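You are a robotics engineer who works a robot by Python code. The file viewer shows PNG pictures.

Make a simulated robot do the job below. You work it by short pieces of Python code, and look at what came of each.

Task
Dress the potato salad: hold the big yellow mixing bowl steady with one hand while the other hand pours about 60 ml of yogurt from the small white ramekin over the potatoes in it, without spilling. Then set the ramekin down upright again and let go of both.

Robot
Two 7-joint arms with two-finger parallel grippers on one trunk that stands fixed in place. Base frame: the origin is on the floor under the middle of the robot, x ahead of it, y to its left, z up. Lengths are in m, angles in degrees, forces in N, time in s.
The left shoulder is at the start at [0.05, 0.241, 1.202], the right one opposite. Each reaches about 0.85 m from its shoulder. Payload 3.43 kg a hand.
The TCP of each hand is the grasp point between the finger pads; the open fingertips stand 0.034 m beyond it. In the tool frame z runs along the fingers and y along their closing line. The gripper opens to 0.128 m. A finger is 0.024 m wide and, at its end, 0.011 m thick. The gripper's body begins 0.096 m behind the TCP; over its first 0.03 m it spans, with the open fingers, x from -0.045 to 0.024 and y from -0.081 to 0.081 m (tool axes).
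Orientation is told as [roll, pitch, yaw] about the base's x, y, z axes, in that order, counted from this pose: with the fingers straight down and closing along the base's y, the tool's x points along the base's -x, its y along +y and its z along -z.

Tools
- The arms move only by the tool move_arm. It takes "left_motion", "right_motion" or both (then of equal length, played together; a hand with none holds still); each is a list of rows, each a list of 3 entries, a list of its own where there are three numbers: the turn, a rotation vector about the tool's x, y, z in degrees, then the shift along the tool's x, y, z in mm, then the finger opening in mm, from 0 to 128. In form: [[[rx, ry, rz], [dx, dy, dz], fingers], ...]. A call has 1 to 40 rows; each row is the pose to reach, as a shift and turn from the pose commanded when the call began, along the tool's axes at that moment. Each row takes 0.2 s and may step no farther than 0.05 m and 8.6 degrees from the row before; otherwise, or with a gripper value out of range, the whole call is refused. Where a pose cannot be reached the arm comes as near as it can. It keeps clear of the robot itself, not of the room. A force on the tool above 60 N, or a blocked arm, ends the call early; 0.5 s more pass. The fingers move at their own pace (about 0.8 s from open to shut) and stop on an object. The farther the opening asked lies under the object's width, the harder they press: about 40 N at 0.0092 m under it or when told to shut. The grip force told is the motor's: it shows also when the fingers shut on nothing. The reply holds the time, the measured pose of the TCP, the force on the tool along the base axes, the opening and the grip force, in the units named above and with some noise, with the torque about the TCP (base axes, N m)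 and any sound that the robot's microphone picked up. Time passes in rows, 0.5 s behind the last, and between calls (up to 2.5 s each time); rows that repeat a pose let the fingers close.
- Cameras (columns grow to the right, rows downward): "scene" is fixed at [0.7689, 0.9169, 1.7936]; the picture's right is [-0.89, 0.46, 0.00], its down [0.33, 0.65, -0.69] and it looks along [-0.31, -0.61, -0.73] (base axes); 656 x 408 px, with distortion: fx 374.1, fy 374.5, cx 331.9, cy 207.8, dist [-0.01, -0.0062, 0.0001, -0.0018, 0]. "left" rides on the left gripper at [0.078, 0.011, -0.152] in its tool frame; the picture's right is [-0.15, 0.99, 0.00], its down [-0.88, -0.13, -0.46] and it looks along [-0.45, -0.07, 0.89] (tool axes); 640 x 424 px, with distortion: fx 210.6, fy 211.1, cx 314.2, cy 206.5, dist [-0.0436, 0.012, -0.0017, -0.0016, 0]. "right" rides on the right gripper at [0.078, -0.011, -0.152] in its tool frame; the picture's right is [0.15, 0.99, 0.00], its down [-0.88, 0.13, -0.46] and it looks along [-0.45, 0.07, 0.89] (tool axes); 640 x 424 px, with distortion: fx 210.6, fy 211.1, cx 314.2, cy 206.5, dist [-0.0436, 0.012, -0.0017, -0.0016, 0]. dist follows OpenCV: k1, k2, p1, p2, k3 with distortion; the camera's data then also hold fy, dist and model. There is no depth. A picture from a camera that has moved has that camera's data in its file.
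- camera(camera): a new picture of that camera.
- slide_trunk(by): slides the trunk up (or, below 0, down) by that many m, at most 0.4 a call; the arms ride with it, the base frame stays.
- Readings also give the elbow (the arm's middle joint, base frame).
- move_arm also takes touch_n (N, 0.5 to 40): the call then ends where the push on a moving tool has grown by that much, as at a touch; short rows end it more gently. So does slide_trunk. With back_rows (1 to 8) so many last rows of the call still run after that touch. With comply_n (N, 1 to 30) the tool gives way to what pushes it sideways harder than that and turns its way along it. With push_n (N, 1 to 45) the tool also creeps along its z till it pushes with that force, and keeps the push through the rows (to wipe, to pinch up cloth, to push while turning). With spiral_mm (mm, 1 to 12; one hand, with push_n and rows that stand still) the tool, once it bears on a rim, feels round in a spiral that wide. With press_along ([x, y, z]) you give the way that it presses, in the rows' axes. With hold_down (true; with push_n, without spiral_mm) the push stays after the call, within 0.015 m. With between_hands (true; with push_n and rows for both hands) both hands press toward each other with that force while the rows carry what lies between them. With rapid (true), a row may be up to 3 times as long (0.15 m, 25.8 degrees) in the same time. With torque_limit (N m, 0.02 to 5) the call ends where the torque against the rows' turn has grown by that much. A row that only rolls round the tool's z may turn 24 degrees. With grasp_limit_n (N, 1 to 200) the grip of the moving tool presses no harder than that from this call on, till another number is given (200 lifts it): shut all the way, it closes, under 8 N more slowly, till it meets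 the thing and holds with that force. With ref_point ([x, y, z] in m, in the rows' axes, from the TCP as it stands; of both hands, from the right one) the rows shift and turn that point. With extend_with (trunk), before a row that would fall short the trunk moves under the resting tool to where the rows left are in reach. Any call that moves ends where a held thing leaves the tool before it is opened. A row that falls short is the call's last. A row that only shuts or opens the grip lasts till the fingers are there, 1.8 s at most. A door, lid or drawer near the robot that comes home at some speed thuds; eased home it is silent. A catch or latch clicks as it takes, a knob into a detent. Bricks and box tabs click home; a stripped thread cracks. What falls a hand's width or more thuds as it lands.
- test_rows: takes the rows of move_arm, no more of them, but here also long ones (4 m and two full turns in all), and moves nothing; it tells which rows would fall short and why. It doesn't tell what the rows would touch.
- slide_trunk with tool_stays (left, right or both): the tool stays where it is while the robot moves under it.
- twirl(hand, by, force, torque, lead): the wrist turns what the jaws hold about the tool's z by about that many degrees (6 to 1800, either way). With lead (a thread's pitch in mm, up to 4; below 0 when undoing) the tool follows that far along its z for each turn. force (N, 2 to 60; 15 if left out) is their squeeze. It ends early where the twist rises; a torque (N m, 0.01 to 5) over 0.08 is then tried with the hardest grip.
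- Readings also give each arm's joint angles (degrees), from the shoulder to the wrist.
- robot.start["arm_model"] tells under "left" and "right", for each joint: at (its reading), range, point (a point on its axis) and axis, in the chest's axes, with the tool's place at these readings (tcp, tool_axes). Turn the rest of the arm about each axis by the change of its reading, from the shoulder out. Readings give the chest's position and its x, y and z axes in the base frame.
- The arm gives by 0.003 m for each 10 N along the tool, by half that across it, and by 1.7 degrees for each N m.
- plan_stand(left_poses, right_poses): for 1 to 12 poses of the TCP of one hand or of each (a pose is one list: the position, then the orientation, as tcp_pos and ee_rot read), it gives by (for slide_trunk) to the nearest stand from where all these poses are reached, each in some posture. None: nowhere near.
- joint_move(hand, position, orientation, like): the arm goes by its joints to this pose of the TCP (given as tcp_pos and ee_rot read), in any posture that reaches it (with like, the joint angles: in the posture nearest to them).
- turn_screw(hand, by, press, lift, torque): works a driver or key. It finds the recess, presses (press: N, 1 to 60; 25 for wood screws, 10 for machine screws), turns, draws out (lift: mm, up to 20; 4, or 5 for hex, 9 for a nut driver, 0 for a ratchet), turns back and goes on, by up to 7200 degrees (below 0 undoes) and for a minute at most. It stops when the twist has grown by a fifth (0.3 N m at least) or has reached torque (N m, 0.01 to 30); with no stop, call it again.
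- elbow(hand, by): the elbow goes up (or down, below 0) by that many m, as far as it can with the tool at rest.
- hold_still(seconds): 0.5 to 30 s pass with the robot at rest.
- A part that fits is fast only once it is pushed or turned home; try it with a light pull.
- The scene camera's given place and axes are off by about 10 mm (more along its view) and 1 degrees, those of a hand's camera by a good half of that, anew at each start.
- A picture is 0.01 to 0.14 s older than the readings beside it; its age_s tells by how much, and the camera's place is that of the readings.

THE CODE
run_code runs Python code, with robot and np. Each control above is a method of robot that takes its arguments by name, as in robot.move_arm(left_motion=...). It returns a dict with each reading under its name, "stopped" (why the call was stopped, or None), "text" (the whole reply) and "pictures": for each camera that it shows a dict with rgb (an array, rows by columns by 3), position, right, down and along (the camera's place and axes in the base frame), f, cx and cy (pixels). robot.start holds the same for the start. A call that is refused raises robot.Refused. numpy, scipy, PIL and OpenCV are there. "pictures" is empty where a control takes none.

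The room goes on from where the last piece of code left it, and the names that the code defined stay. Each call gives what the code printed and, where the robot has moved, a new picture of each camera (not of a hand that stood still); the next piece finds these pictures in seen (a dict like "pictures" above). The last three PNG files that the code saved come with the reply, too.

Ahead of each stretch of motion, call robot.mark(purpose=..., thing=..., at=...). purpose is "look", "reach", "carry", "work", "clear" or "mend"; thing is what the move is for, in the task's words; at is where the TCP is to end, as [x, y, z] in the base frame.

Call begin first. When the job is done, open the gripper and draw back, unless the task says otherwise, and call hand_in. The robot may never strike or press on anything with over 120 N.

Request:
begin()

```text
The code runs in /workdir/runs/start0.
clock: 0.0
left_tcp_pos: [0.2464, 0.2796, 1.2869]
left_ee_rot: [0.0, 0.0, -0.1]
left_wrist_force: [0.3, 0.5, -0.1]
left_torque: [-0.01, 0.01, 0.03]
left_gripper_width: 0.128
left_finger_force: 0.2
left_joint angles: [9.2, 132.3, 37.0, 111.1, -30.5, 106.9, -137.7]
left_elbow: [0.0297, 0.4614, 1.4201]
right_tcp_pos: [0.3031, 0.0319, 1.2872]
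right_ee_rot: [0.0, 0.1, 0.0]
right_wrist_force: [-0.6, -0.7, -0.8]
right_torque: [0.01, -0.06, 0.0]
right_gripper_width: 0.1279
right_finger_force: 0.0
right_joint angles: [126.1, 2.8, -69.4, 80.4, -54.7, 113.9, -87.9]
right_elbow: [0.296, -0.2382, 1.389]
trunk travel left (down, up): [-0.373, 0.028]
chest position: [-0.0008, 0.0003, 1.2024]
chest axes: [[1.0, 0.0, 0.0], [0.0, 1.0, 0.0], [0.0, 0.0, 1.0]]
at 0 s; pictures: scene, right, left
```

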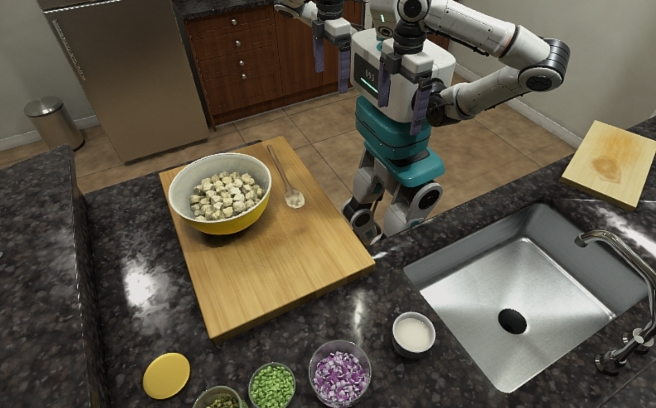

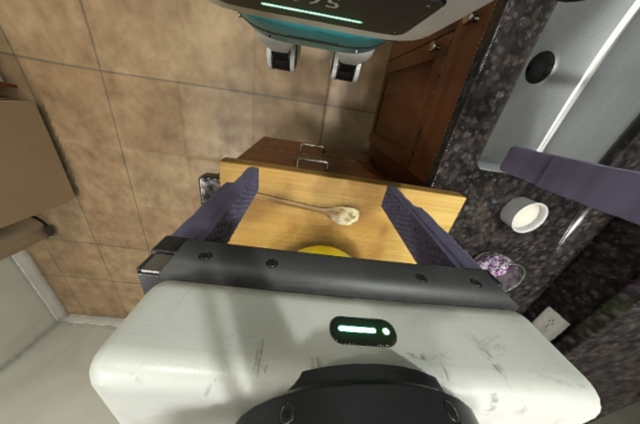

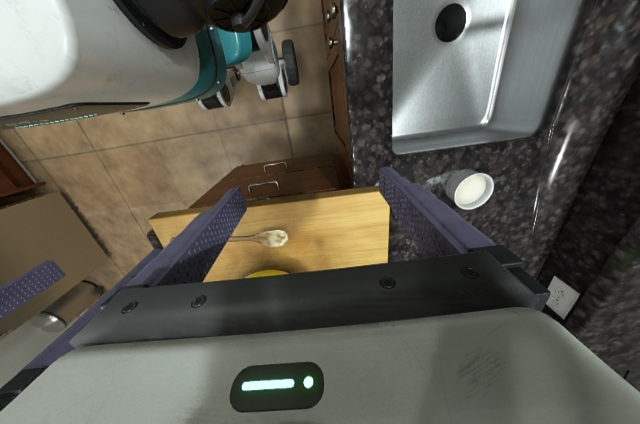

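```python
import cv2, json
from PIL import Image
S=robot.start
print(S.keys())
for k,p in S['pictures'].items():
    print(k,{a:(b if a!='rgb' else b.shape) for a,b in p.items()})
print(json.dumps(S['arm_model'],default=str))
def big(p,name,box=None,s=3):
    im=Image.fromarray(p['rgb'])
    if box: im=im.crop(box)
    im=im.resize((im.width*s,im.height*s),Image.BICUBIC); im.save(name)
big(S['pictures']['scene'],'a.png',s=2)
big(S['pictures']['left'],'b.png',s=2)
big(S['pictures']['right'],'c.png',s=2)
```

```text
dict_keys(['stopped', 'text', 'clock', 'left_tcp_pos', 'left_ee_rot', 'left_wrist_force', 'left_torque', 'left_gripper_width', 'left_finger_force', 'left_joint angles', 'left_elbow', 'right_tcp_pos', 'right_ee_rot', 'right_wrist_force', 'right_torque', 'right_gripper_width', 'right_finger_force', 'right_joint angles', 'right_elbow', 'trunk travel left (down, up)', 'chest position', 'chest axes', 'pictures', 'arm_model'])
scene {'position': array([0.7689, 0.9169, 1.7936]), 'right': array([-0.889 ,  0.4579,  0.    ]), 'down': array([ 0.3328,  0.6461, -0.6869]), 'along': array([-0.3146, -0.6106, -0.7267]), 'f': 374.1, 'cx': 331.9, 'cy': 207.8, 'fy': 374.5, 'dist': array([-0.01  , -0.0062,  0.0001, -0.0018,  0.    ]), 'model': 'radial', 'age_s': 0.1, 'rgb': (408, 656, 3)}
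right {'position': array([0.2258, 0.0209, 1.4394]), 'right': array([-1.470e-01,  9.891e-01, -9.000e-04]), 'down': array([0.8805, 0.1313, 0.4554]), 'along': array([ 0.4506,  0.0662, -0.8903]), 'f': 210.6, 'cx': 314.2, 'cy': 206.5, 'fy': 211.1, 'dist': array([-0.0436,  0.012 , -0.0017, -0.0016,  0.    ]), 'model': 'radial', 'age_s': 0.103, 'rgb': (424, 640, 3)}
left {'position': array([0.169 , 0.2916, 1.4393]), 'right': array([ 0.1458,  0.9893, -0.0021]), 'down': array([ 0.8807, -0.1289,  0.4558]), 'along': array([ 0.4506, -0.0683, -0.8901]), 'f': 210.6, 'cx': 314.2, 'cy': 206.5, 'fy': 211.1, 'dist': array([-0.0436,  0.012 , -0.0017, -0.0016,  0.    ]), 'model': 'radial', 'age_s': 0.074, 'rgb': (424, 640, 3)}
{"left": {"at": [9.23, 132.33, 37.02, 111.09, -30.52, 106.87, -137.67], "range": [[-66.0, 170.0], [-23.0, 147.0], [-147.0, 147.0], [2.0, 144.0], [-164.0, 164.0], [-115.0, 115.0], [-172.0, 172.0]], "point": [[0.05, 0.1767, 0.0], [0.05, 0.2411, 0.0], [0.0399, 0.3099, 0.0618], [0.0308, 0.4622, 0.2174], [0.1019, 0.4112, 0.2618], [0.2462, 0.2798, 0.321], [0.2462, 0.2798, 0.266]], "axis": [[0.0, -1.0, 0.0], [0.987, 0.0, 0.1604], [0.1081, -0.7392, -0.6647], [0.689, 0.5377, -0.486], [-0.7075, 0.6443, -0.2903], [0.6733, 0.7394, 0.0], [-0.0001, 0.0001, 1.0]], "slides": [false, false, false, false, false, false, false], "tcp": [0.2463, 0.2798, 0.085], "tool_axes": [[-1.0, -0.0002, -0.0001], [-0.0002, 1.0, -0.0001], [0.0001, -0.0001, -1.0]]}, "right": {"at": [126.11, 2.8, -69.37, 80.37, -54.68, 113.93, -87.9], "range": [[-66.0, 170.0], [-23.0, 147.0], [-147.0, 147.0], [2.0, 144.0], [-164.0, 164.0], [-115.0, 115.0], [-172.0, 172.0]], "point": [[0.05, -0.1768, 0.0], [0.05, -0.2412, 0.0], [0.125, -0.2457, 0.0547], [0.2967, -0.2376, 0.1887], [0.31, -0.154, 0.2382], [0.3032, 0.0324, 0.3209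], [0.3032, 0.0324, 0.2659]], "axis": [[0.0, -1.0, 0.0], [0.5894, 0.0, -0.8079], [0.8069, -0.0488, 0.5887], [-0.5655, -0.3518, 0.746], [-0.0334, 0.9135, 0.4055], [-0.9993, -0.0366, 0.0002], [-0.0002, -0.0001, -1.0]], "slides": [false, false, false, false, false, false, false], "tcp": [0.3032, 0.0323, 0.0849], "tool_axes": [[-1.0, 0.0001, 0.0002], [0.0001, 1.0, -0.0001], [-0.0002, -0.0001, -1.0]]}}
at 0 s; pictures: a.png, b.png, c.png
```

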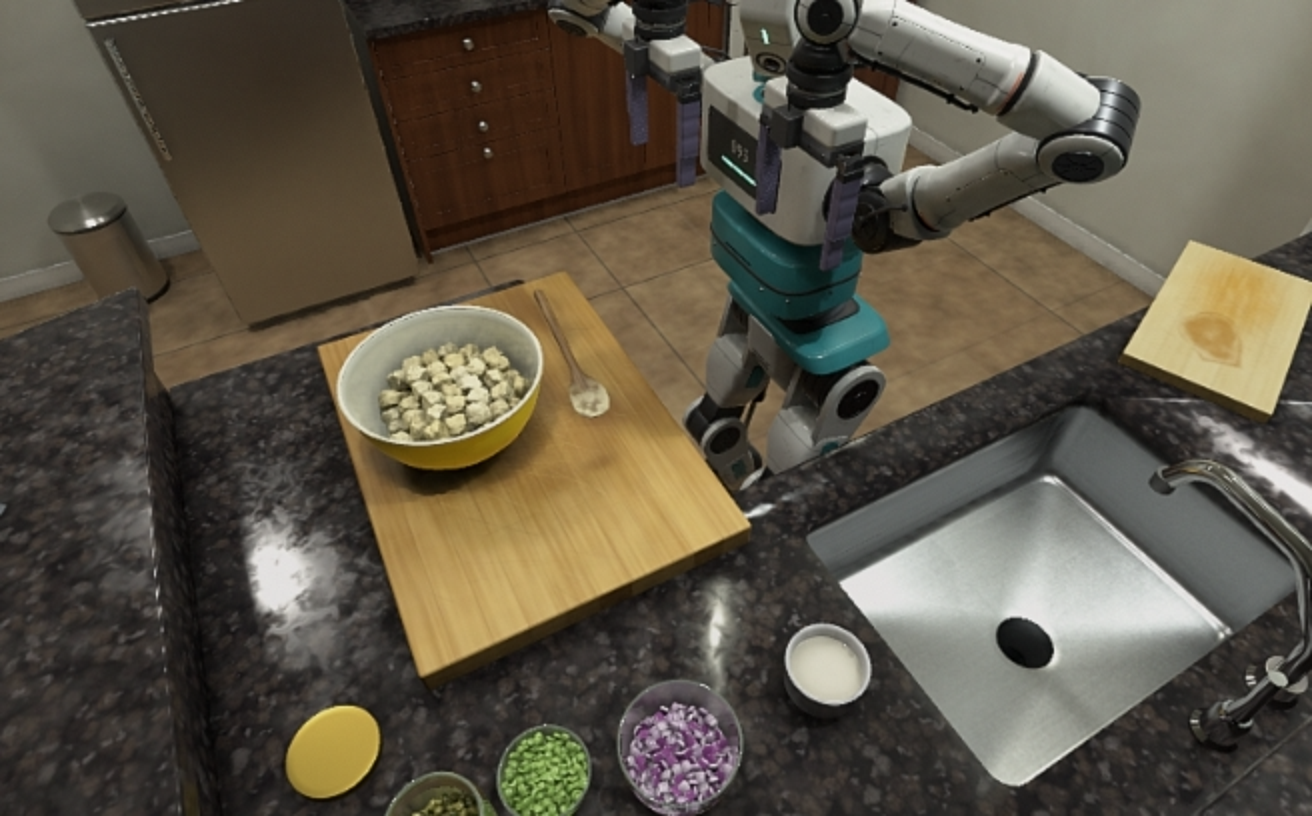

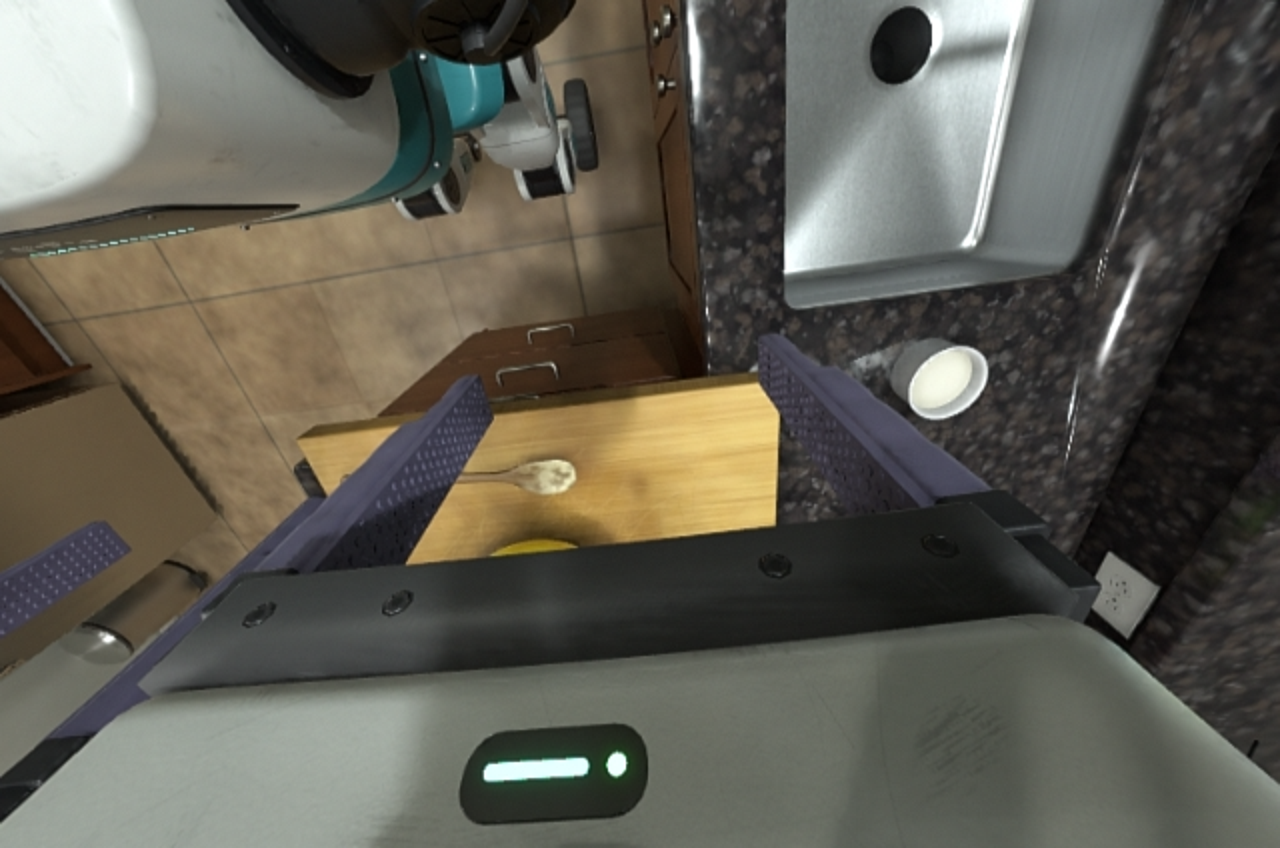

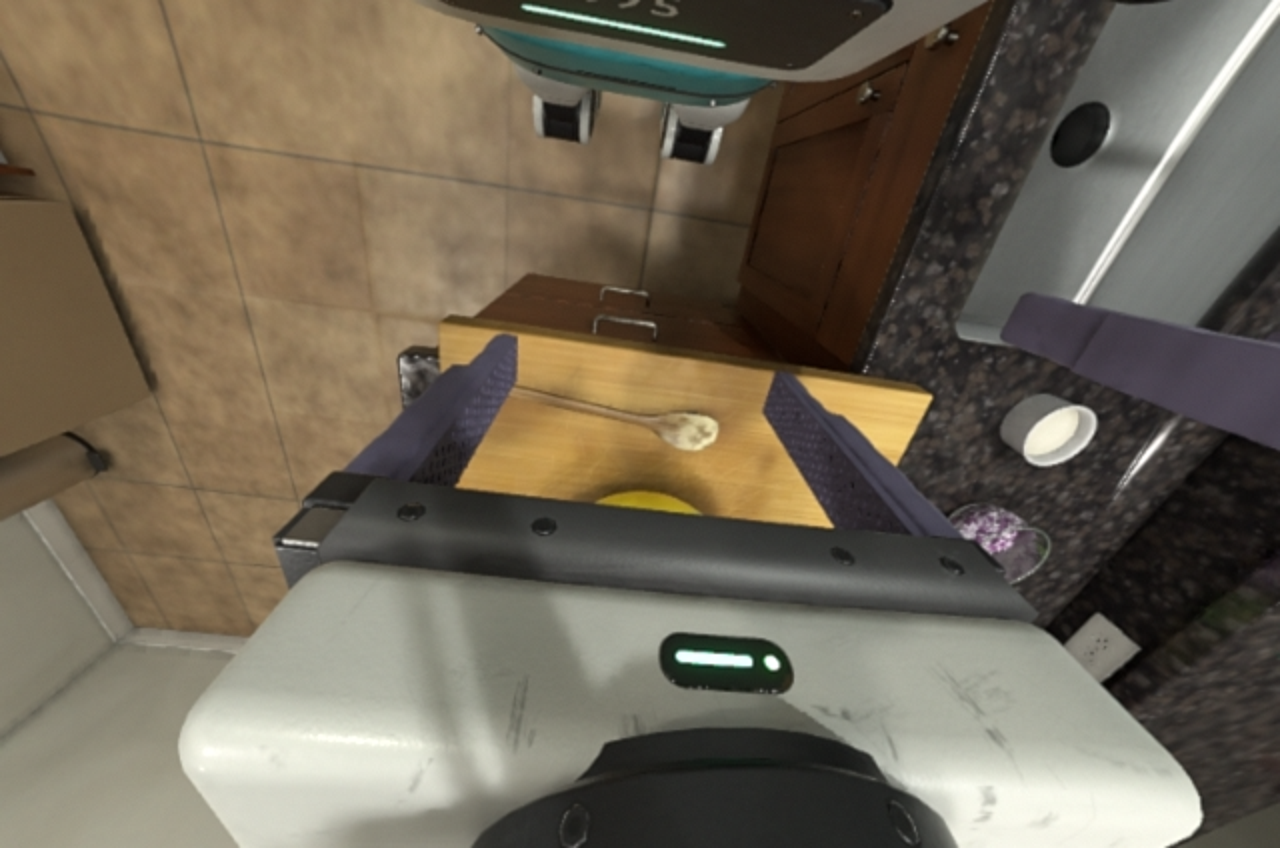

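```python
from scipy.spatial.transform import Rotation as Rot
from scipy.optimize import least_squares
def Kd(p):
    return np.array([[p['f'],0,p['cx']],[0,p['fy'],p['cy']],[0,0,1.]]),np.array(p['dist'],float)
def Rc(p):
    R=np.array([p['right'],p['down'],p['along']],float).T
    u,s,vt=np.linalg.svd(R); return u@vt
def ray(p,uv):
    K,d=Kd(p); n=cv2.undistortPointsIter(np.array([[uv]],float),K,d,None,None,(3,100,1e-9))[0,0]
    v=Rc(p)@np.array([n[0],n[1],1.]); return np.array(p['position'],float),v/np.linalg.norm(v)
def proj(p,X):
    X=np.atleast_2d(X); K,d=Kd(p); Xc=(X-p['position'])@Rc(p)
    return cv2.projectPoints(Xc.astype(float),np.zeros(3),np.zeros(3),K,d)[0][:,0]
def onz(p,uv,z):
    o,v=ray(p,uv); return o+v*(z-o[2])/v[2]
def tri(obs):
    A=np.zeros((3,3));b=np.zeros(3)
    for p,uv in obs:
        o,v=ray(p,uv); M=np.eye(3)-np.outer(v,v);A+=M;b+=M@o
    X=np.linalg.solve(A,b)
    return X,[np.round(proj(p,X)[0]-uv,1) for p,uv in obs]
def crop(p,box,s,name=None,grid=10,curves=None):
    im=Image.fromarray(p['rgb']).crop(box); im=np.array(im.resize((im.width*s,im.height*s),Image.BICUBIC))
    x0,y0,x1,y1=box
    if grid:
        for x in range((x0//grid+1)*grid,x1,grid):
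            X=int((x-x0+.5)*s); cv2.line(im,(X,0),(X,8),(255,255,0),1); cv2.putText(im,str(x),(X-12,20),0,0.35,(0,255,255),1)
        for y in range((y0//grid+1)*grid,y1,grid):
            Y=int((y-y0+.5)*s); cv2.line(im,(0,Y),(8,Y),(255,255,0),1); cv2.putText(im,str(y),(10,Y+4),0,0.35,(0,255,255),1)
    for c in (curves or []):
        for u in proj(p,c):
            cv2.circle(im,(int((u[0]-x0+.5)*s),int((u[1]-y0+.5)*s)),1,(255,0,0),-1)
    if name: Image.fromarray(im).save(name)
    return im
P0=S['pictures']; sc,lc,rc=P0['scene'],P0['left'],P0['right']
a=crop(sc,(380,300,450,370),8); b=crop(lc,(435,155,505,225),8); c=crop(rc,(490,180,560,250),8)
Image.fromarray(np.hstack([a,b,c])).save('a.png')
crop(sc,(155,130,315,260),7,'b.png')
print('ram',tri([(sc,(413.8,332)),(lc,(473.5,191)),(rc,(529.5,217.5))]))
print('spoon',tri([(sc,(294.5,199)),(lc,(274,238)),(rc,(345,215))]))
print('corner near-left',tri([(sc,(375,263)),(rc,(466,197.5))]))
print('corner near-right',tri([(sc,(282,135.5)),(rc,(220,160.5)),(lc,(148.5,219.5))]))
print('drain',tri([(sc,(512,321)),(rc,(540,66.5)),(lc,(450.5,22))]))
```

```text
ram (array([0.42176815, 0.65716549, 0.95672728]), [array([-1.2,  0.1]), array([-1.1, -2.4]), array([1.7, 1.7])])
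spoon (array([0.48927719, 0.13415682, 0.96144018]), [array([2.3, 0.1]), array([ 1.1, -0.8]), array([-2.7,  2.6])])
corner near-left (array([0.39156088, 0.44587875, 0.94882344]), [array([ 0.7, -0. ]), array([-0.7,  0.5])])
corner near-right (array([ 0.3926315 , -0.19275076,  0.95546709]), [array([3.6, 1.3]), array([-5.8,  2.7]), array([2.7, 1. ])])
drain (array([0.02628511, 0.69183632, 0.70308909]), [array([-2.2,  0.9]), array([ 3.3, -1. ]), array([-0.9, -1.3])])
at 0 s; pictures: a.png, b.png
```

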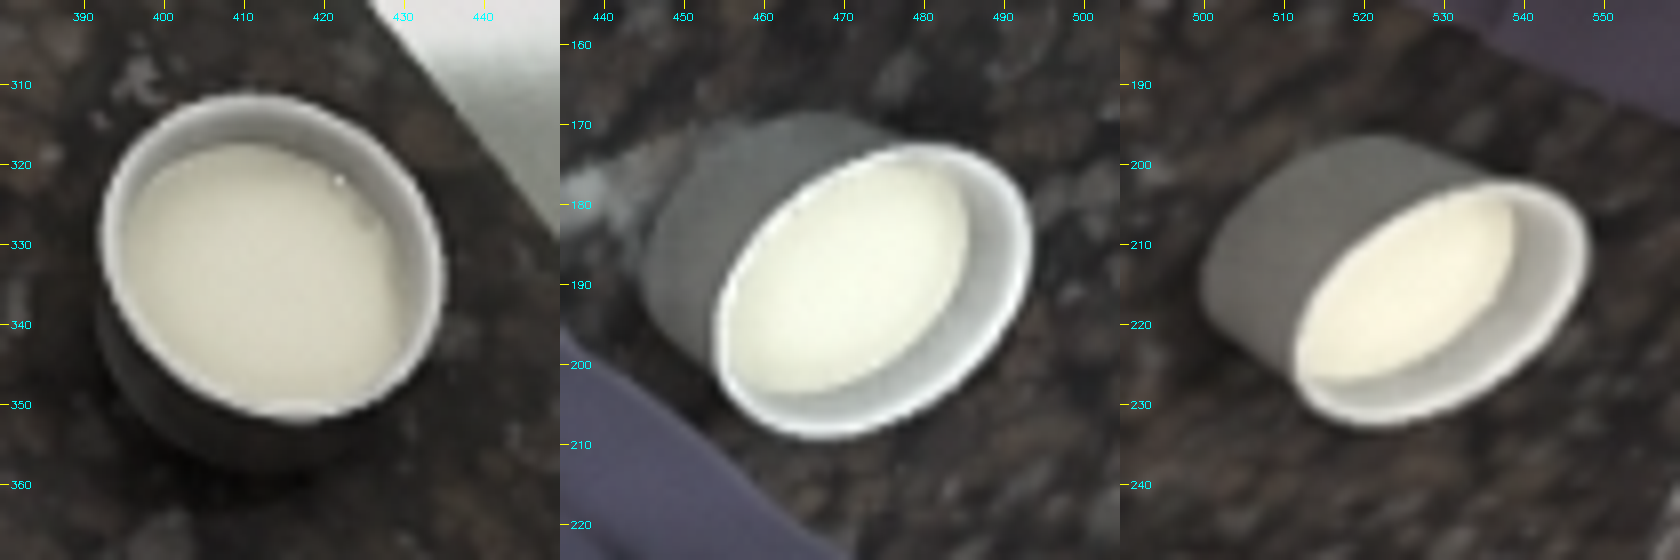

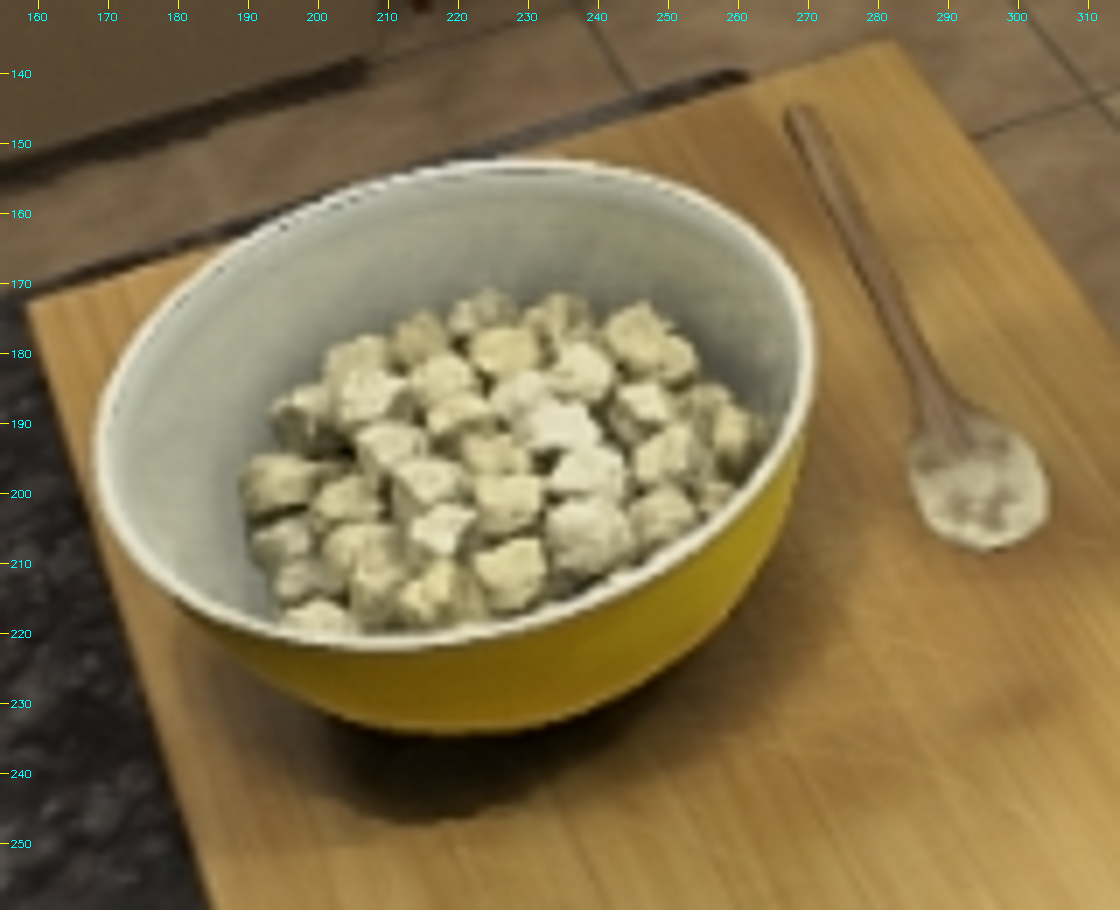

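```python
from scipy.ndimage import map_coordinates, gaussian_filter
def avgpic(cam,n=6):
    ps=[]
    for i in range(n):
        r=robot.camera(camera=cam); ps.append(r['pictures'][cam])
    p=dict(ps[-1]); p['rgb']=np.mean([q['rgb'].astype(float) for q in ps],0).round().astype(np.uint8)
    for k in ['position','right','down','along']: p[k]=np.mean([q[k] for q in ps],0)
    return p
sc=avgpic('scene',4);lc=avgpic('left',4);rc=avgpic('right',4)
def circ(c,r,n=90,R=np.eye(3),a0=0,a1=360):
    t=np.radians(np.linspace(a0,a1,n,endpoint=False)); return np.array(c)+(np.c_[np.cos(t),np.sin(t),0*t]*r)@R.T
def edges(p,uv,w=3,sign=-1,ch=None):
    g=p['rgb'].astype(float); g=g.mean(2) if ch is None else g@np.array(ch)
    c=uv.mean(0); T=np.roll(uv,-1,0)-np.roll(uv,1,0); N=np.c_[T[:,1],-T[:,0]]; N/=np.linalg.norm(N,axis=1)[:,None]
    N*=np.sign(((uv-c)*N).sum(1))[:,None]
    s=np.arange(-w,w+.01,.1); out=[];st=[]
    for u,n in zip(uv,N):
        q=u+s[:,None]*n; v=map_coordinates(g,[q[:,1],q[:,0]],order=1); d=np.gradient(gaussian_filter(v,4))*sign; i=d.argmax(); out.append(q[i]); st.append(d[i]*10)
    return np.array(out),np.array(st)
def ell(pts,n=60):
    (cx,cy),(a,b),ang=cv2.fitEllipse(np.array(pts,np.float32)); t=np.linspace(0,2*np.pi,n,endpoint=False); A=np.radians(ang)
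    return np.c_[cx+a/2*np.cos(t)*np.cos(A)-b/2*np.sin(t)*np.sin(A),cy+a/2*np.cos(t)*np.sin(A)+b/2*np.sin(t)*np.cos(A)]
def c2(pts,x0,y0,s,off=0): return [((x-off)/s+x0-.5,y/s+y0-.5) for x,y in pts]
def fitc(P):
    r=least_squares(lambda q:np.linalg.norm(P[:,:2]-q[:2],axis=1)-q[2],[*P[:,:2].mean(0),.05],loss='soft_l1',f_scale=.001); return r.x,np.std(r.fun)
E={}
E['s']=edges(sc,ell(c2([(250,93),(100,235),(300,423),(445,280),(390,160),(150,350)],380,300,8)),2)[0]
E['l']=edges(lc,ell(c2([(930,142),(1033,240),(820,440),(712,330),(790,200),(970,365)],435,155,8,560)),2)[0]
E['r']=edges(rc,ell(c2([(1510,180),(1588,255),(1370,426),(1294,360),(1380,235),(1510,370)],490,180,8,1120)),2)[0]
for z in [.94,.95,.96,.97,.98]:
    print(z,[np.round(fitc(np.array([onz(p,u,z) for u in E[k]]))[0],4) for k,p in zip('slr',[sc,lc,rc])])
EB=edges(sc,ell(c2([(530,158),(815,350),(400,650),(93,455),(700,545),(230,243),(750,230),(170,595)],155,130,7),90),2,ch=[0,0,1])[0]
for z in [1.03,1.05,1.07,1.09,1.11]:
    print(z,fitc(np.array([onz(sc,u,z) for u in EB])))
for n,uv,z in [('boardFR',(159,173),.95),('boardFL',(210.5,338),.95),('boardNL',(375,263),.95),('boardNR',(282,135.5),.95),('onion',(340,373),.97),('peas',(272,387),.96),('lid',(166,376),.92),('sinkc',(404,269),.91),('sinkc2',(505,393),.91),('faucetbase',(609,362),.91),('spout',(581,241),1.13)]:
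    print(n,onz(sc,uv,z).round(3))
```

```text
0.94 [array([0.4108, 0.6504, 0.0512]), array([0.44  , 0.6746, 0.0516]), array([0.4259, 0.6711, 0.0493])]
0.95 [array([0.415 , 0.6535, 0.0506]), array([0.4346, 0.667 , 0.0506]), array([0.4219, 0.6581, 0.0483])]
0.96 [array([0.4191, 0.6566, 0.05  ]), array([0.4291, 0.6593, 0.0496]), array([0.4179, 0.6451, 0.0474])]
0.97 [array([0.4233, 0.6597, 0.0494]), array([0.4237, 0.6516, 0.0485]), array([0.4138, 0.6321, 0.0464])]
0.98 [array([0.4275, 0.6629, 0.0488]), array([0.4183, 0.6439, 0.0475]), array([0.4098, 0.619 , 0.0454])]
1.03 (array([0.68958456, 0.03536294, 0.15104082]), np.float64(0.000824725249272044))
1.05 (array([0.69166218, 0.05845227, 0.14708594]), np.float64(0.0008031225595531982))
1.07 (array([0.6937398 , 0.08154158, 0.14313103]), np.float64(0.0007815200175012711))
1.09 (array([0.69581741, 0.10463086, 0.13917607]), np.float64(0.0007599176193825374))
1.11 (array([0.69789502, 0.12772011, 0.13522107]), np.float64(0.0007383153612359484))
boardFR [ 0.852 -0.206  0.95 ]
boardFL [0.847 0.45  0.95 ]
boardNL [0.394 0.446 0.95 ]
boardNR [ 0.399 -0.214  0.95 ]
onion [0.619 0.665 0.97 ]
peas [0.759 0.622 0.96 ]
lid [0.963 0.476 0.92 ]
sinkc [0.314 0.478 0.91 ]
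sinkc2 [0.303 0.855 0.91 ]
faucetbase [0.033 0.92  0.91 ]
spout [0.026 0.711 1.13 ]
at 0 s; pictures: none, as the robot has not moved
```

```python
R0=np.diag([-1.,1,-1])
def Rtool(rpy): return Rot.from_euler('xyz',rpy,degrees=True).as_matrix()@R0
def rpy(R): return Rot.from_matrix(R@R0.T).as_euler('xyz',degrees=True)
def Rax(a,d): a=np.array(a,float); return Rot.from_rotvec(a/np.linalg.norm(a)*np.radians(d)).as_matrix()
AM=S['arm_model']
def fk(h,q,chest=np.array([0,0,1.2024])):
    m=AM[h]; R=np.eye(3); t=np.zeros(3); pts=[]
    for i in range(7):
        p=np.array(m['point'][i]); pts.append(R@p+t+chest); Ri=Rax(m['axis'][i],q[i]-m['at'][i]); t=t+R@(p-Ri@p); R=R@Ri
    return R@np.array(m['tcp'])+t+chest, R@np.array(m['tool_axes']).T, np.array(pts)
def ik(h,p,R,q0,w=1e-4):
    rg=np.array(AM[h]['range']); q0=np.clip(q0,rg[:,0]+.1,rg[:,1]-.1)
    def f(q):
        a,b,_=fk(h,q); return np.r_[(a-p)*10,Rot.from_matrix(b@R.T).as_rotvec()*2,(q-q0)*w]
    r=least_squares(f,q0,bounds=(rg[:,0],rg[:,1])); return r.x,np.linalg.norm(r.fun[:6])
def Rg(az,tilt,flip):
    R=Rax([0,0,1],az)@Rax([0,1,0],-tilt)@R0
    return R@Rax([0,0,1],180) if flip else R
def follow(h,q,poses,n=10):
    p,R,_=fk(h,q)
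    for p2,R2 in poses:
        rv=Rot.from_matrix(R2@R.T).as_rotvec(); worst=0
        for s in np.linspace(0,1,n+1)[1:]:
            q,e=ik(h,p+(np.array(p2)-p)*s,Rot.from_rotvec(rv*s).as_matrix()@R,q); worst=max(worst,e)
        p,R=np.array(p2),R2; print('  ',p.round(3),q.round(0),'err',round(worst,3),'elbow',fk(h,q)[2][3].round(2))
    return q
for flip,az in [(0,10),(1,-20),(1,-35)]:
    print(flip,az)
    ap=-45; d=np.array([np.cos(np.radians(ap)),np.sin(np.radians(ap)),0]); ax=np.cross([0,0,1],d)
    G=Rg(az,32,flip); g=np.array([.421,.655,.95])
    follow('left',np.array(AM['left']['at']),[(g-G[:,2]*.12,G),(g,G),(g+[0.02,-.02,.15],G),([.648,.138,1.14],Rg(ap,32,flip)),([.648,.138,1.11],Rax(ax,40)@Rg(ap,32,flip))])
def Rb(phi,lean,pitch):
    return Rax([0,0,1],phi+90)@Rax([1,0,0],lean)@Rax([0,1,0],-pitch)@R0
for phi,pitch in [(-100,35),(-115,25)]:
    G=Rb(phi,15,pitch); g=np.array([.694+.14*np.cos(np.radians(phi)),.08+.14*np.sin(np.radians(phi)),1.065]); print(phi,G[:,2].round(2))
    follow('right',np.array(AM['right']['at']),[(g-G[:,2]*.1,G),(g,G)])
crop(lc,(180,150,460,300),5,'a.png'); crop(rc,(190,140,480,290),5,'b.png'); crop(sc,(290,0,460,150),7,'c.png')
```

```text
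0 10
   [0.358 0.644 1.052] [  76.  114.  -73.  104.  -90.   61. -172.] err 0.218 elbow [-0.05  0.53  1.23]
   [0.421 0.655 0.95 ] [  51.  102.  -69.   93.  -90.   40. -172.] err 0.21 elbow [0.02 0.55 1.24]
   [0.441 0.635 1.1  ] [  56.   99.  -44.   91.  -90.   70. -172.] err 0.156 elbow [0.03 0.55 1.23]
   [0.648 0.138 1.14 ] [ 101.   34.  -83.   79.  -90.   71. -172.] err 0.31 elbow [0.31 0.4  1.26]
   [0.648 0.138 1.11 ] [ 104.   13.  -89.   54.  -90.   99. -172.] err 0.757 elbow [0.35 0.29 1.27]
1 -20
   [0.361 0.677 1.052] [ 36. 110. -51.  71. -42.  65. -62.] err 0.0 elbow [0.01 0.54 1.28]
   [0.421 0.655 0.95 ] [ 32.  96. -50.  69. -51.  55. -59.] err 0.0 elbow [0.05 0.55 1.22]
   [0.441 0.635 1.1  ] [ 40.  91. -22.  69. -75.  83. -40.] err 0.0 elbow [0.07 0.55 1.21]
   [0.648 0.138 1.14 ] [  82.   23.  -45.   68. -110.   93.   -9.] err 0.0 elbow [0.34 0.35 1.18]
   [0.648 0.138 1.11 ] [ 102.   -8.  -66.    8. -116.  106.  -31.] err 0.253 elbow [0.35 0.18 1.27]
1 -35
   [0.369 0.691 1.052] [ 30.  96. -28.  51. -56.  86. -76.] err 0.0 elbow [0.06 0.55 1.23]
   [0.421 0.655 0.95 ] [ 27.  87. -34.  56. -58.  72. -74.] err 0.0 elbow [0.08 0.55 1.18]
   [0.441 0.635 1.1  ] [ 58.  80. -25.  56. -85.  99. -58.] err 0.0 elbow [0.11 0.54 1.18]
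   [0.648 0.138 1.14 ] [  83.   24.  -47.   68. -109.   92.   -9.] err 0.0 elbow [0.34 0.35 1.18]
   [0.648 0.138 1.11 ] [ 102.   -8.  -67.    8. -115.  106.  -31.] err 0.253 elbow [0.35 0.18 1.27]
-100 [ 0.6   0.11 -0.79]
   [ 0.61  -0.069  1.144] [ 106.   25.  -88.   90. -107.   77.  -98.] err 0.0 elbow [ 0.33 -0.36  1.28]
   [ 0.67  -0.058  1.065] [  97.   19.  -92.   76. -112.   67. -103.] err 0.0 elbow [ 0.35 -0.32  1.24]
-115 [ 0.48  0.03 -0.88]
   [ 0.587 -0.05   1.153] [110.  18. -89.  82. -97.  85. -87.] err 0.0 elbow [ 0.33 -0.32  1.3 ]
   [ 0.635 -0.047  1.065] [ 101.   15.  -94.   74. -104.   75.  -90.] err 0.0 elbow [ 0.35 -0.3   1.26]
at 0 s; pictures: a.png, b.png, c.png
```

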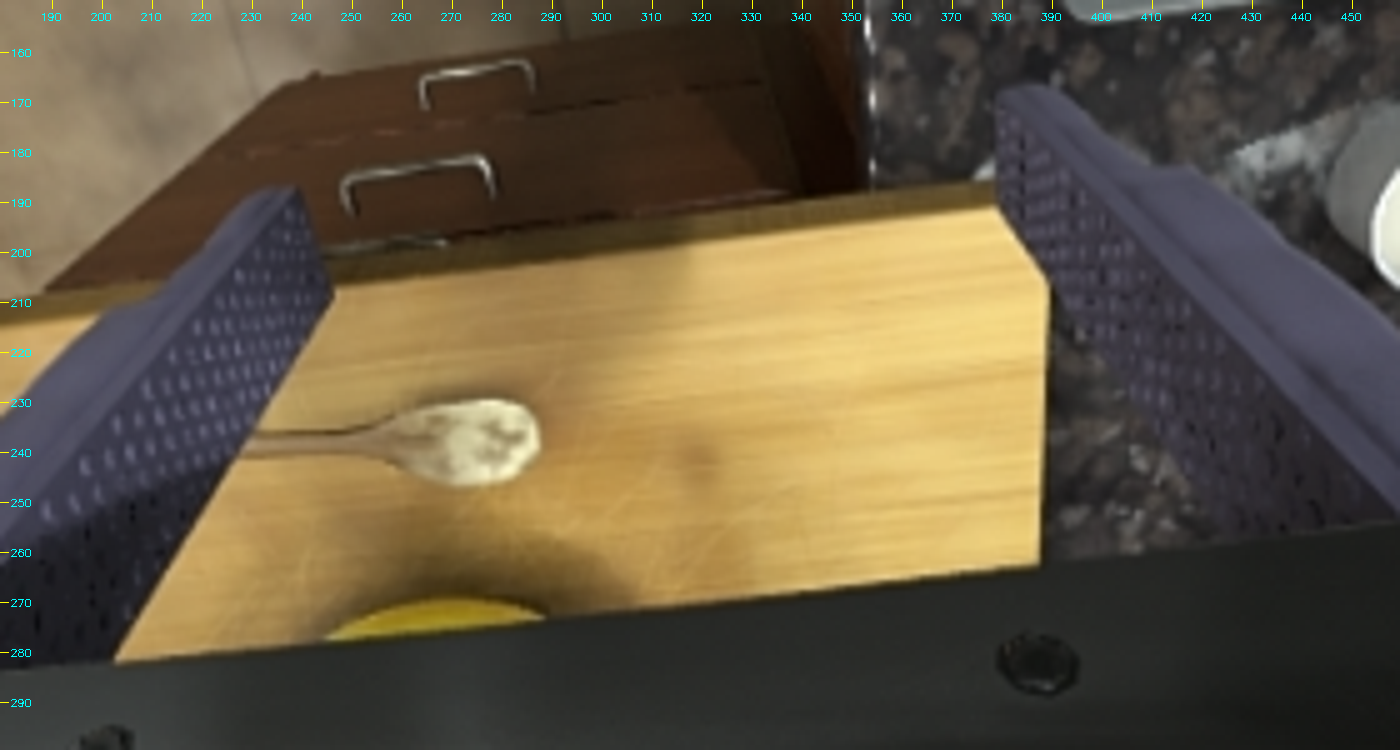

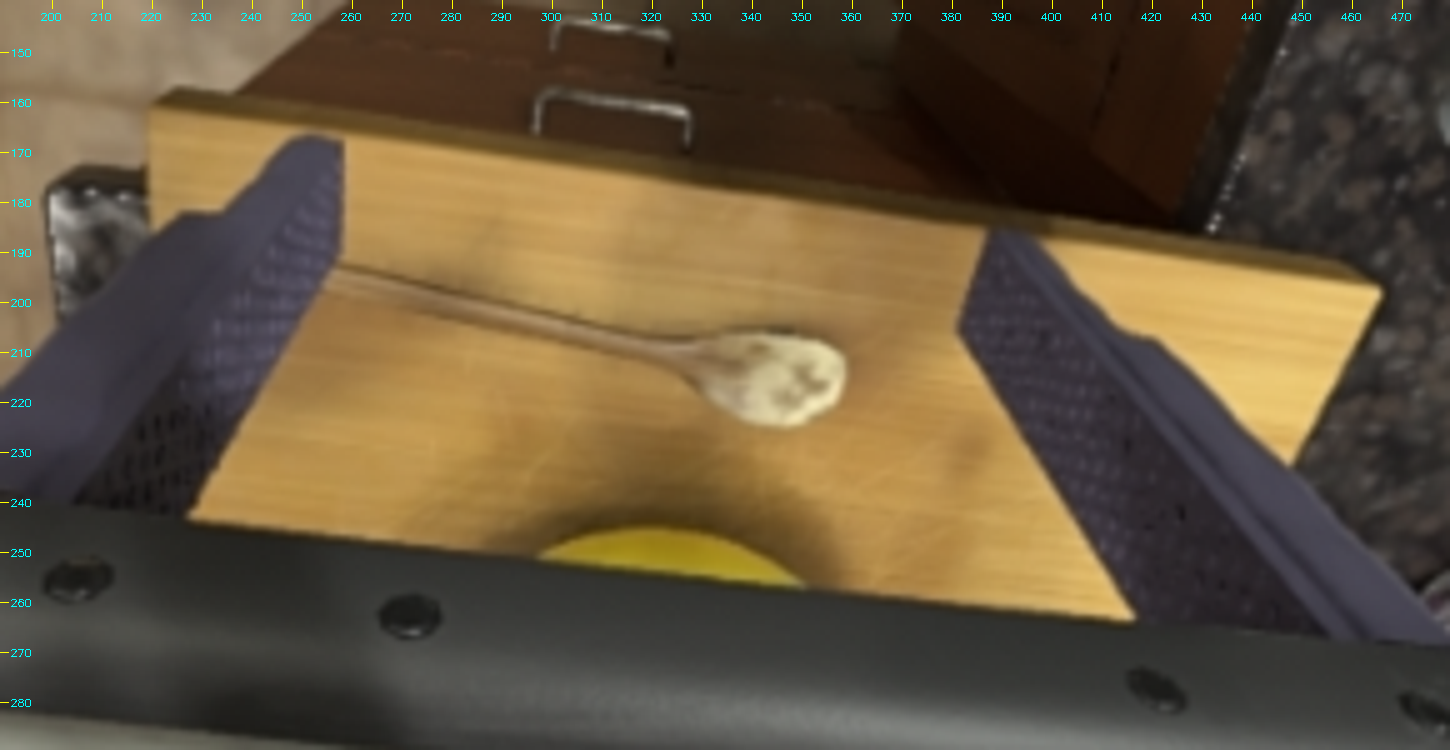

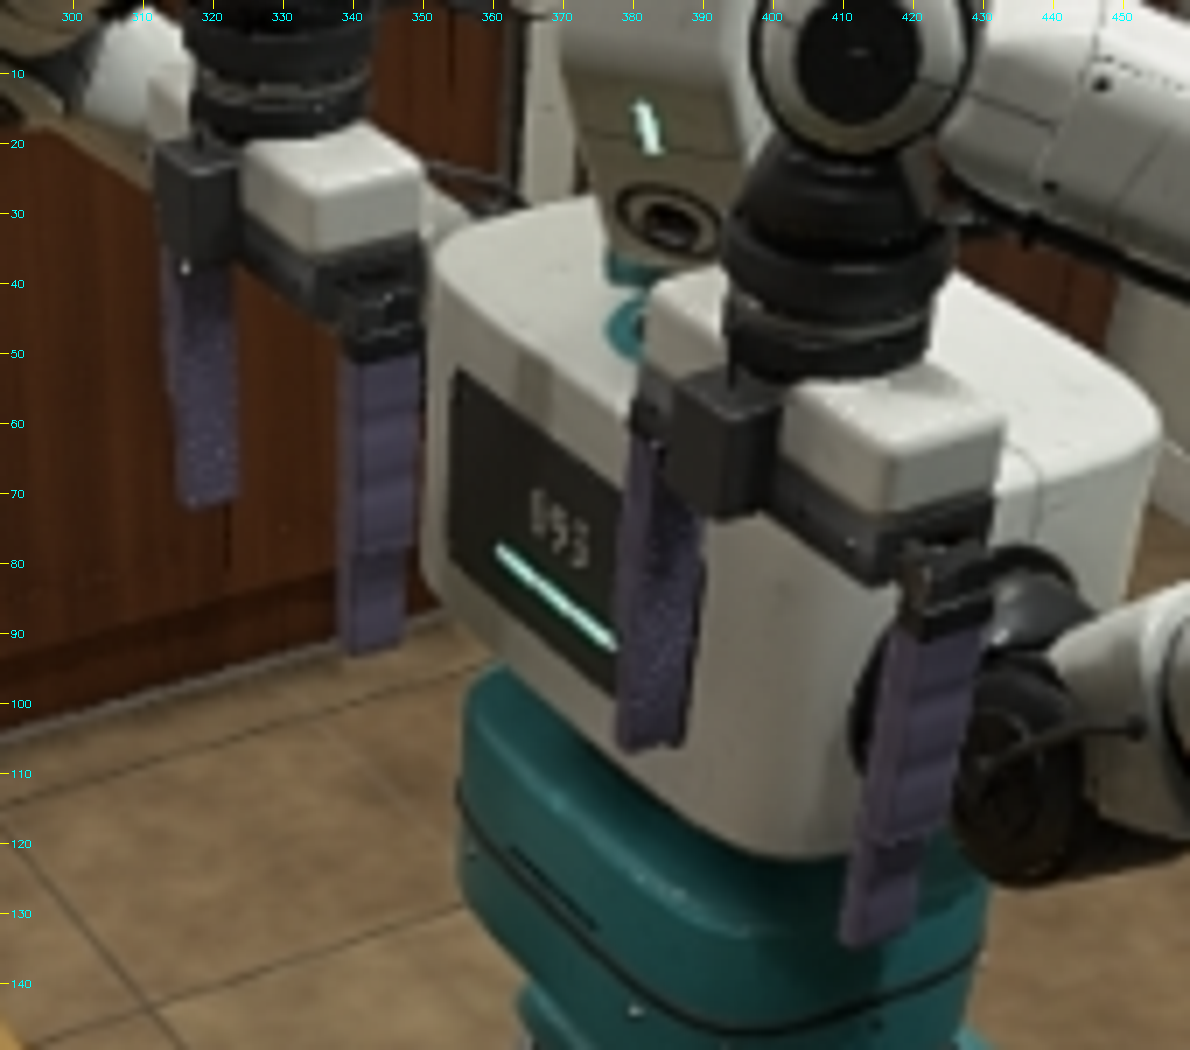

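```python
def tag(p,cam,r=None):
    p=dict(p); p['cam']=cam
    if cam!='scene': p['tcp']=np.array(r[cam+'_tcp_pos']); p['Rt']=Rtool(r[cam+'_ee_rot'])
    return p
sc=tag(sc,'scene');lc=tag(lc,'left',S);rc=tag(rc,'right',S)
def corr(p,C):
    c=C[p['cam']]; R=Rc(p); q=dict(p); q['position']=np.array(p['position'])+R@c[:3]; R2=R@Rot.from_rotvec(c[3:]).as_matrix()
    q['right'],q['down'],q['along']=R2.T; return q
def rays(p,uv):
    K,d=Kd(p); n=cv2.undistortPointsIter(np.array(uv,float).reshape(-1,1,2),K,d,None,None,(3,50,1e-9))[:,0]
    v=np.c_[n,np.ones(len(n))]@Rc(p).T; return np.array(p['position']),v/np.linalg.norm(v,axis=1)[:,None]
def onplane(p,uv,c,n=np.array([0,0,1.])):
    o,v=rays(p,uv); return o+v*(((np.array(c)-o)@n)/(v@n))[:,None]
def cres(p,uv,c,r,n=np.array([0,0,1.])):
    X=onplane(p,uv,c,n); d=X-c; L=np.linalg.norm(d,axis=1); u=d/L[:,None]; Y=c+u*r
    a=proj(p,Y); t=proj(p,Y+np.cross(n,u)*1e-4)-a; t/=np.linalg.norm(t,axis=1)[:,None]; e=np.array(uv)-a
    return e[:,0]*t[:,1]-e[:,1]*t[:,0]
tips=np.array([[.012,-.064,.034],[-.012,-.064,.034],[.012,.064,.034],[-.012,.064,.034]])
known=[(sc,np.array([lc['tcp']+[0,.073,-.034],lc['tcp']+[0,-.064,-.034],rc['tcp']+[0,.073,-.034],rc['tcp']+[0,-.064,-.034]]),np.array([(414.8,134.1),(382.6,106.6),(342.6,92.8),(319.2,71.5)])),
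 (lc,lc['tcp']+tips@lc['Rt'].T,np.array([(239.3,186.9),(246.5,208.1),(378.5,167.5),(378.9,190.9)])),
 (rc,rc['tcp']+tips@rc['Rt'].T,np.array([(258.3,167.7),(257.9,190.7),(387.3,185.1),(380.9,205.5)]))]
for p,X,u in known: print((proj(p,X)-u).round(1).tolist())
pts={'NL':[(sc,(375,262.7)),(rc,(466.2,197.3))],'NR':[(sc,(282.3,135.3)),(rc,(219.2,160.5)),(lc,(148.3,219.3))],'FR':[(sc,(158.2,172.7))],'FL':[(sc,(210,338.3))],
     'spoon':[(sc,(294.5,198.5)),(lc,(273.5,238)),(rc,(344.5,215.2))],'drain':[(sc,(512,321)),(rc,(540,66.5)),(lc,(450.3,22))]}
circs={'ram':[(sc,E['s']),(lc,E['l']),(rc,E['r'])],'bowl':[(sc,EB)]}
V={'scene':np.zeros(6),'left':np.zeros(6),'right':np.zeros(6),'NL':np.array([.39,.446,.95]),'NR':np.array([.39,-.2,.95]),'FR':np.array([.85,-.2,.95]),'FL':np.array([.85,.45,.95]),'spoon':np.array([.49,.13,.96]),'drain':np.array([.03,.69,.7]),'ram':np.array([.421,.655,.96,.049]),'bowl':np.array([.694,.08,1.07,.143])}
def BA(V,verbose=True):
    keys=list(V); idx=np.cumsum([0]+[len(V[k]) for k in keys])
    un=lambda x:{k:x[idx[i]:idx[i+1]] for i,k in enumerate(keys)}
    def f(x,parts=False):
        v=un(x); r={}
        r['pri']=np.r_[v['scene']/np.r_[.007,.007,.012,[.012]*3],v['left']/np.r_[[.004]*3,[.007]*3],v['right']/np.r_[[.004]*3,[.007]*3],(v['bowl'][2]-1.07)/.05]
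        for i,(p,X,u) in enumerate(known): r['k%d'%i]=(proj(corr(p,v),X)-u).ravel()/.8
        for k,ob in pts.items(): r[k]=np.concatenate([(proj(corr(p,v),v[k])[0]-u)/.6 for p,u in ob])
        for k,ob in circs.items():
            for i,(p,u) in enumerate(ob): r[k+str(i)]=cres(corr(p,v),u,v[k][:3],v[k][3])/.4*np.sqrt(8/len(u))
        z=np.array([v[k][2] for k in ['NL','NR','FR','FL']]); r['flat']=(z-z.mean())/.0005
        r['rect']=np.r_[(v['NL']+v['FR']-v['NR']-v['FL'])[:2]/.002,(v['NL']-v['NR'])@(v['FR']-v['NR'])/.001]
        return r if parts else np.concatenate(list(r.values()))
    s=least_squares(f,np.concatenate([V[k] for k in keys]),loss='soft_l1',f_scale=2,x_scale=.01); sd=un(np.sqrt(np.diag(np.linalg.inv(s.jac.T@s.jac)))); v=un(s.x)
    if verbose:
        for k in keys:
            if not k.startswith('_'): print(k,v[k].round(4),sd[k].round(4))
        print({k:round(float(np.sqrt(np.mean(a**2))),2) for k,a in f(s.x,True).items() if not k.startswith('_')})
    return v
V=BA(V)
c=V['ram'][:3]
bl=c2([(642,240),(655,200),(700,150),(760,118),(810,111),(660,310)],435,155,8,560); br=c2([(1200,280),(1212,225),(1260,172),(1320,143),(1380,134)],490,180,8,1120); bs=c2([(280,473),(200,455),(130,400)],380,300,8)
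s=least_squares(lambda q:np.concatenate([cres(corr(p,V),u,c-[0,0,q[0]],q[1]) for p,u in [(lc,bl),(rc,br),(sc,bs)]]),[.05,.045]); print('bottom',s.x,s.fun.round(1))
ll=c2([(968,225),(945,300),(880,365),(790,394)],435,155,8,560); lr=c2([(1514,230),(1490,290),(1420,355),(1340,380)],490,180,8,1120); ls=c2([(240,143),(160,170),(320,165)],380,300,8)
for ri in [.044,.045,.046]:
    s=least_squares(lambda q:np.concatenate([cres(corr(p,V),u,c-[0,0,q[0]],ri) for p,u in [(lc,ll),(rc,lr),(sc,ls)]]),[.015]); print('level',ri,s.x,s.fun.round(1))
```

```text
[[2.4, 4.5], [3.6, 4.2], [4.5, 3.5], [5.8, 3.6]]
[[6.6, 1.0], [6.3, 1.8], [2.6, 1.8], [2.3, 2.3]]
[[-11.8, 1.1], [-11.5, 2.1], [-5.4, 3.0], [-5.9, 4.6]]
scene [-0.0057 -0.0017  0.0146 -0.0064  0.0114  0.0202] [0.004  0.004  0.0063 0.0039 0.0036 0.0036]
left [ 0.0037  0.0027  0.0053  0.0083  0.0021 -0.0005] [0.0009 0.001  0.001  0.0043 0.0036 0.0032]
right [-0.0105  0.0024 -0.0093 -0.0043  0.0081  0.0074] [0.0009 0.001  0.0012 0.0043 0.0034 0.0029]
NL [0.3963 0.4521 0.9525] [0.0022 0.0024 0.0028]
NR [ 0.3879 -0.1908  0.9526] [0.0018 0.0027 0.0028]
FR [ 0.8346 -0.1973  0.9527] [0.0041 0.0037 0.0028]
FL [0.8434 0.4457 0.9526] [0.0044 0.0029 0.0028]
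spoon [0.4887 0.136  0.9606] [0.0021 0.0016 0.0031]
drain [0.0274 0.7023 0.6965] [0.0034 0.0044 0.0059]
ram [0.4264 0.6589 0.9621 0.049 ] [0.0023 0.003  0.0031 0.0004]
bowl [0.6823 0.0877 1.07   0.1403] [0.0067 0.0572 0.05   0.0099]
{'pri': 1.17, 'k0': 0.37, 'k1': 0.71, 'k2': 0.41, 'NL': 0.43, 'NR': 0.21, 'FR': 0.73, 'FL': 0.07, 'spoon': 0.35, 'drain': 0.14, 'ram0': 0.13, 'ram1': 0.14, 'ram2': 0.14, 'bowl0': 0.12, 'flat': 0.12, 'rect': 0.24}
bottom [0.05449361 0.04231654] [-0.2 -0.6 -0.4 -0.3 -0.4  0.9  0.6  0.2  0.1  0.3 -0.3 -0.3  0.3  0. ]
level 0.044 [0.02147503] [-0.1 -0.1 -0.1  0.  -0.   0.1 -0.1  0.1 -0.   0.2  0.1]
level 0.045 [0.02267027] [-0.  -0.1 -0.1  0.2 -0.1 -0.  -0.2  0.1  0.1  0.5  0.3]
level 0.046 [0.0238557] [ 0.  -0.2 -0.1  0.3 -0.1 -0.2 -0.4  0.1  0.3  0.7  0.4]
at 0 s; pictures: none, as the robot has not moved
```

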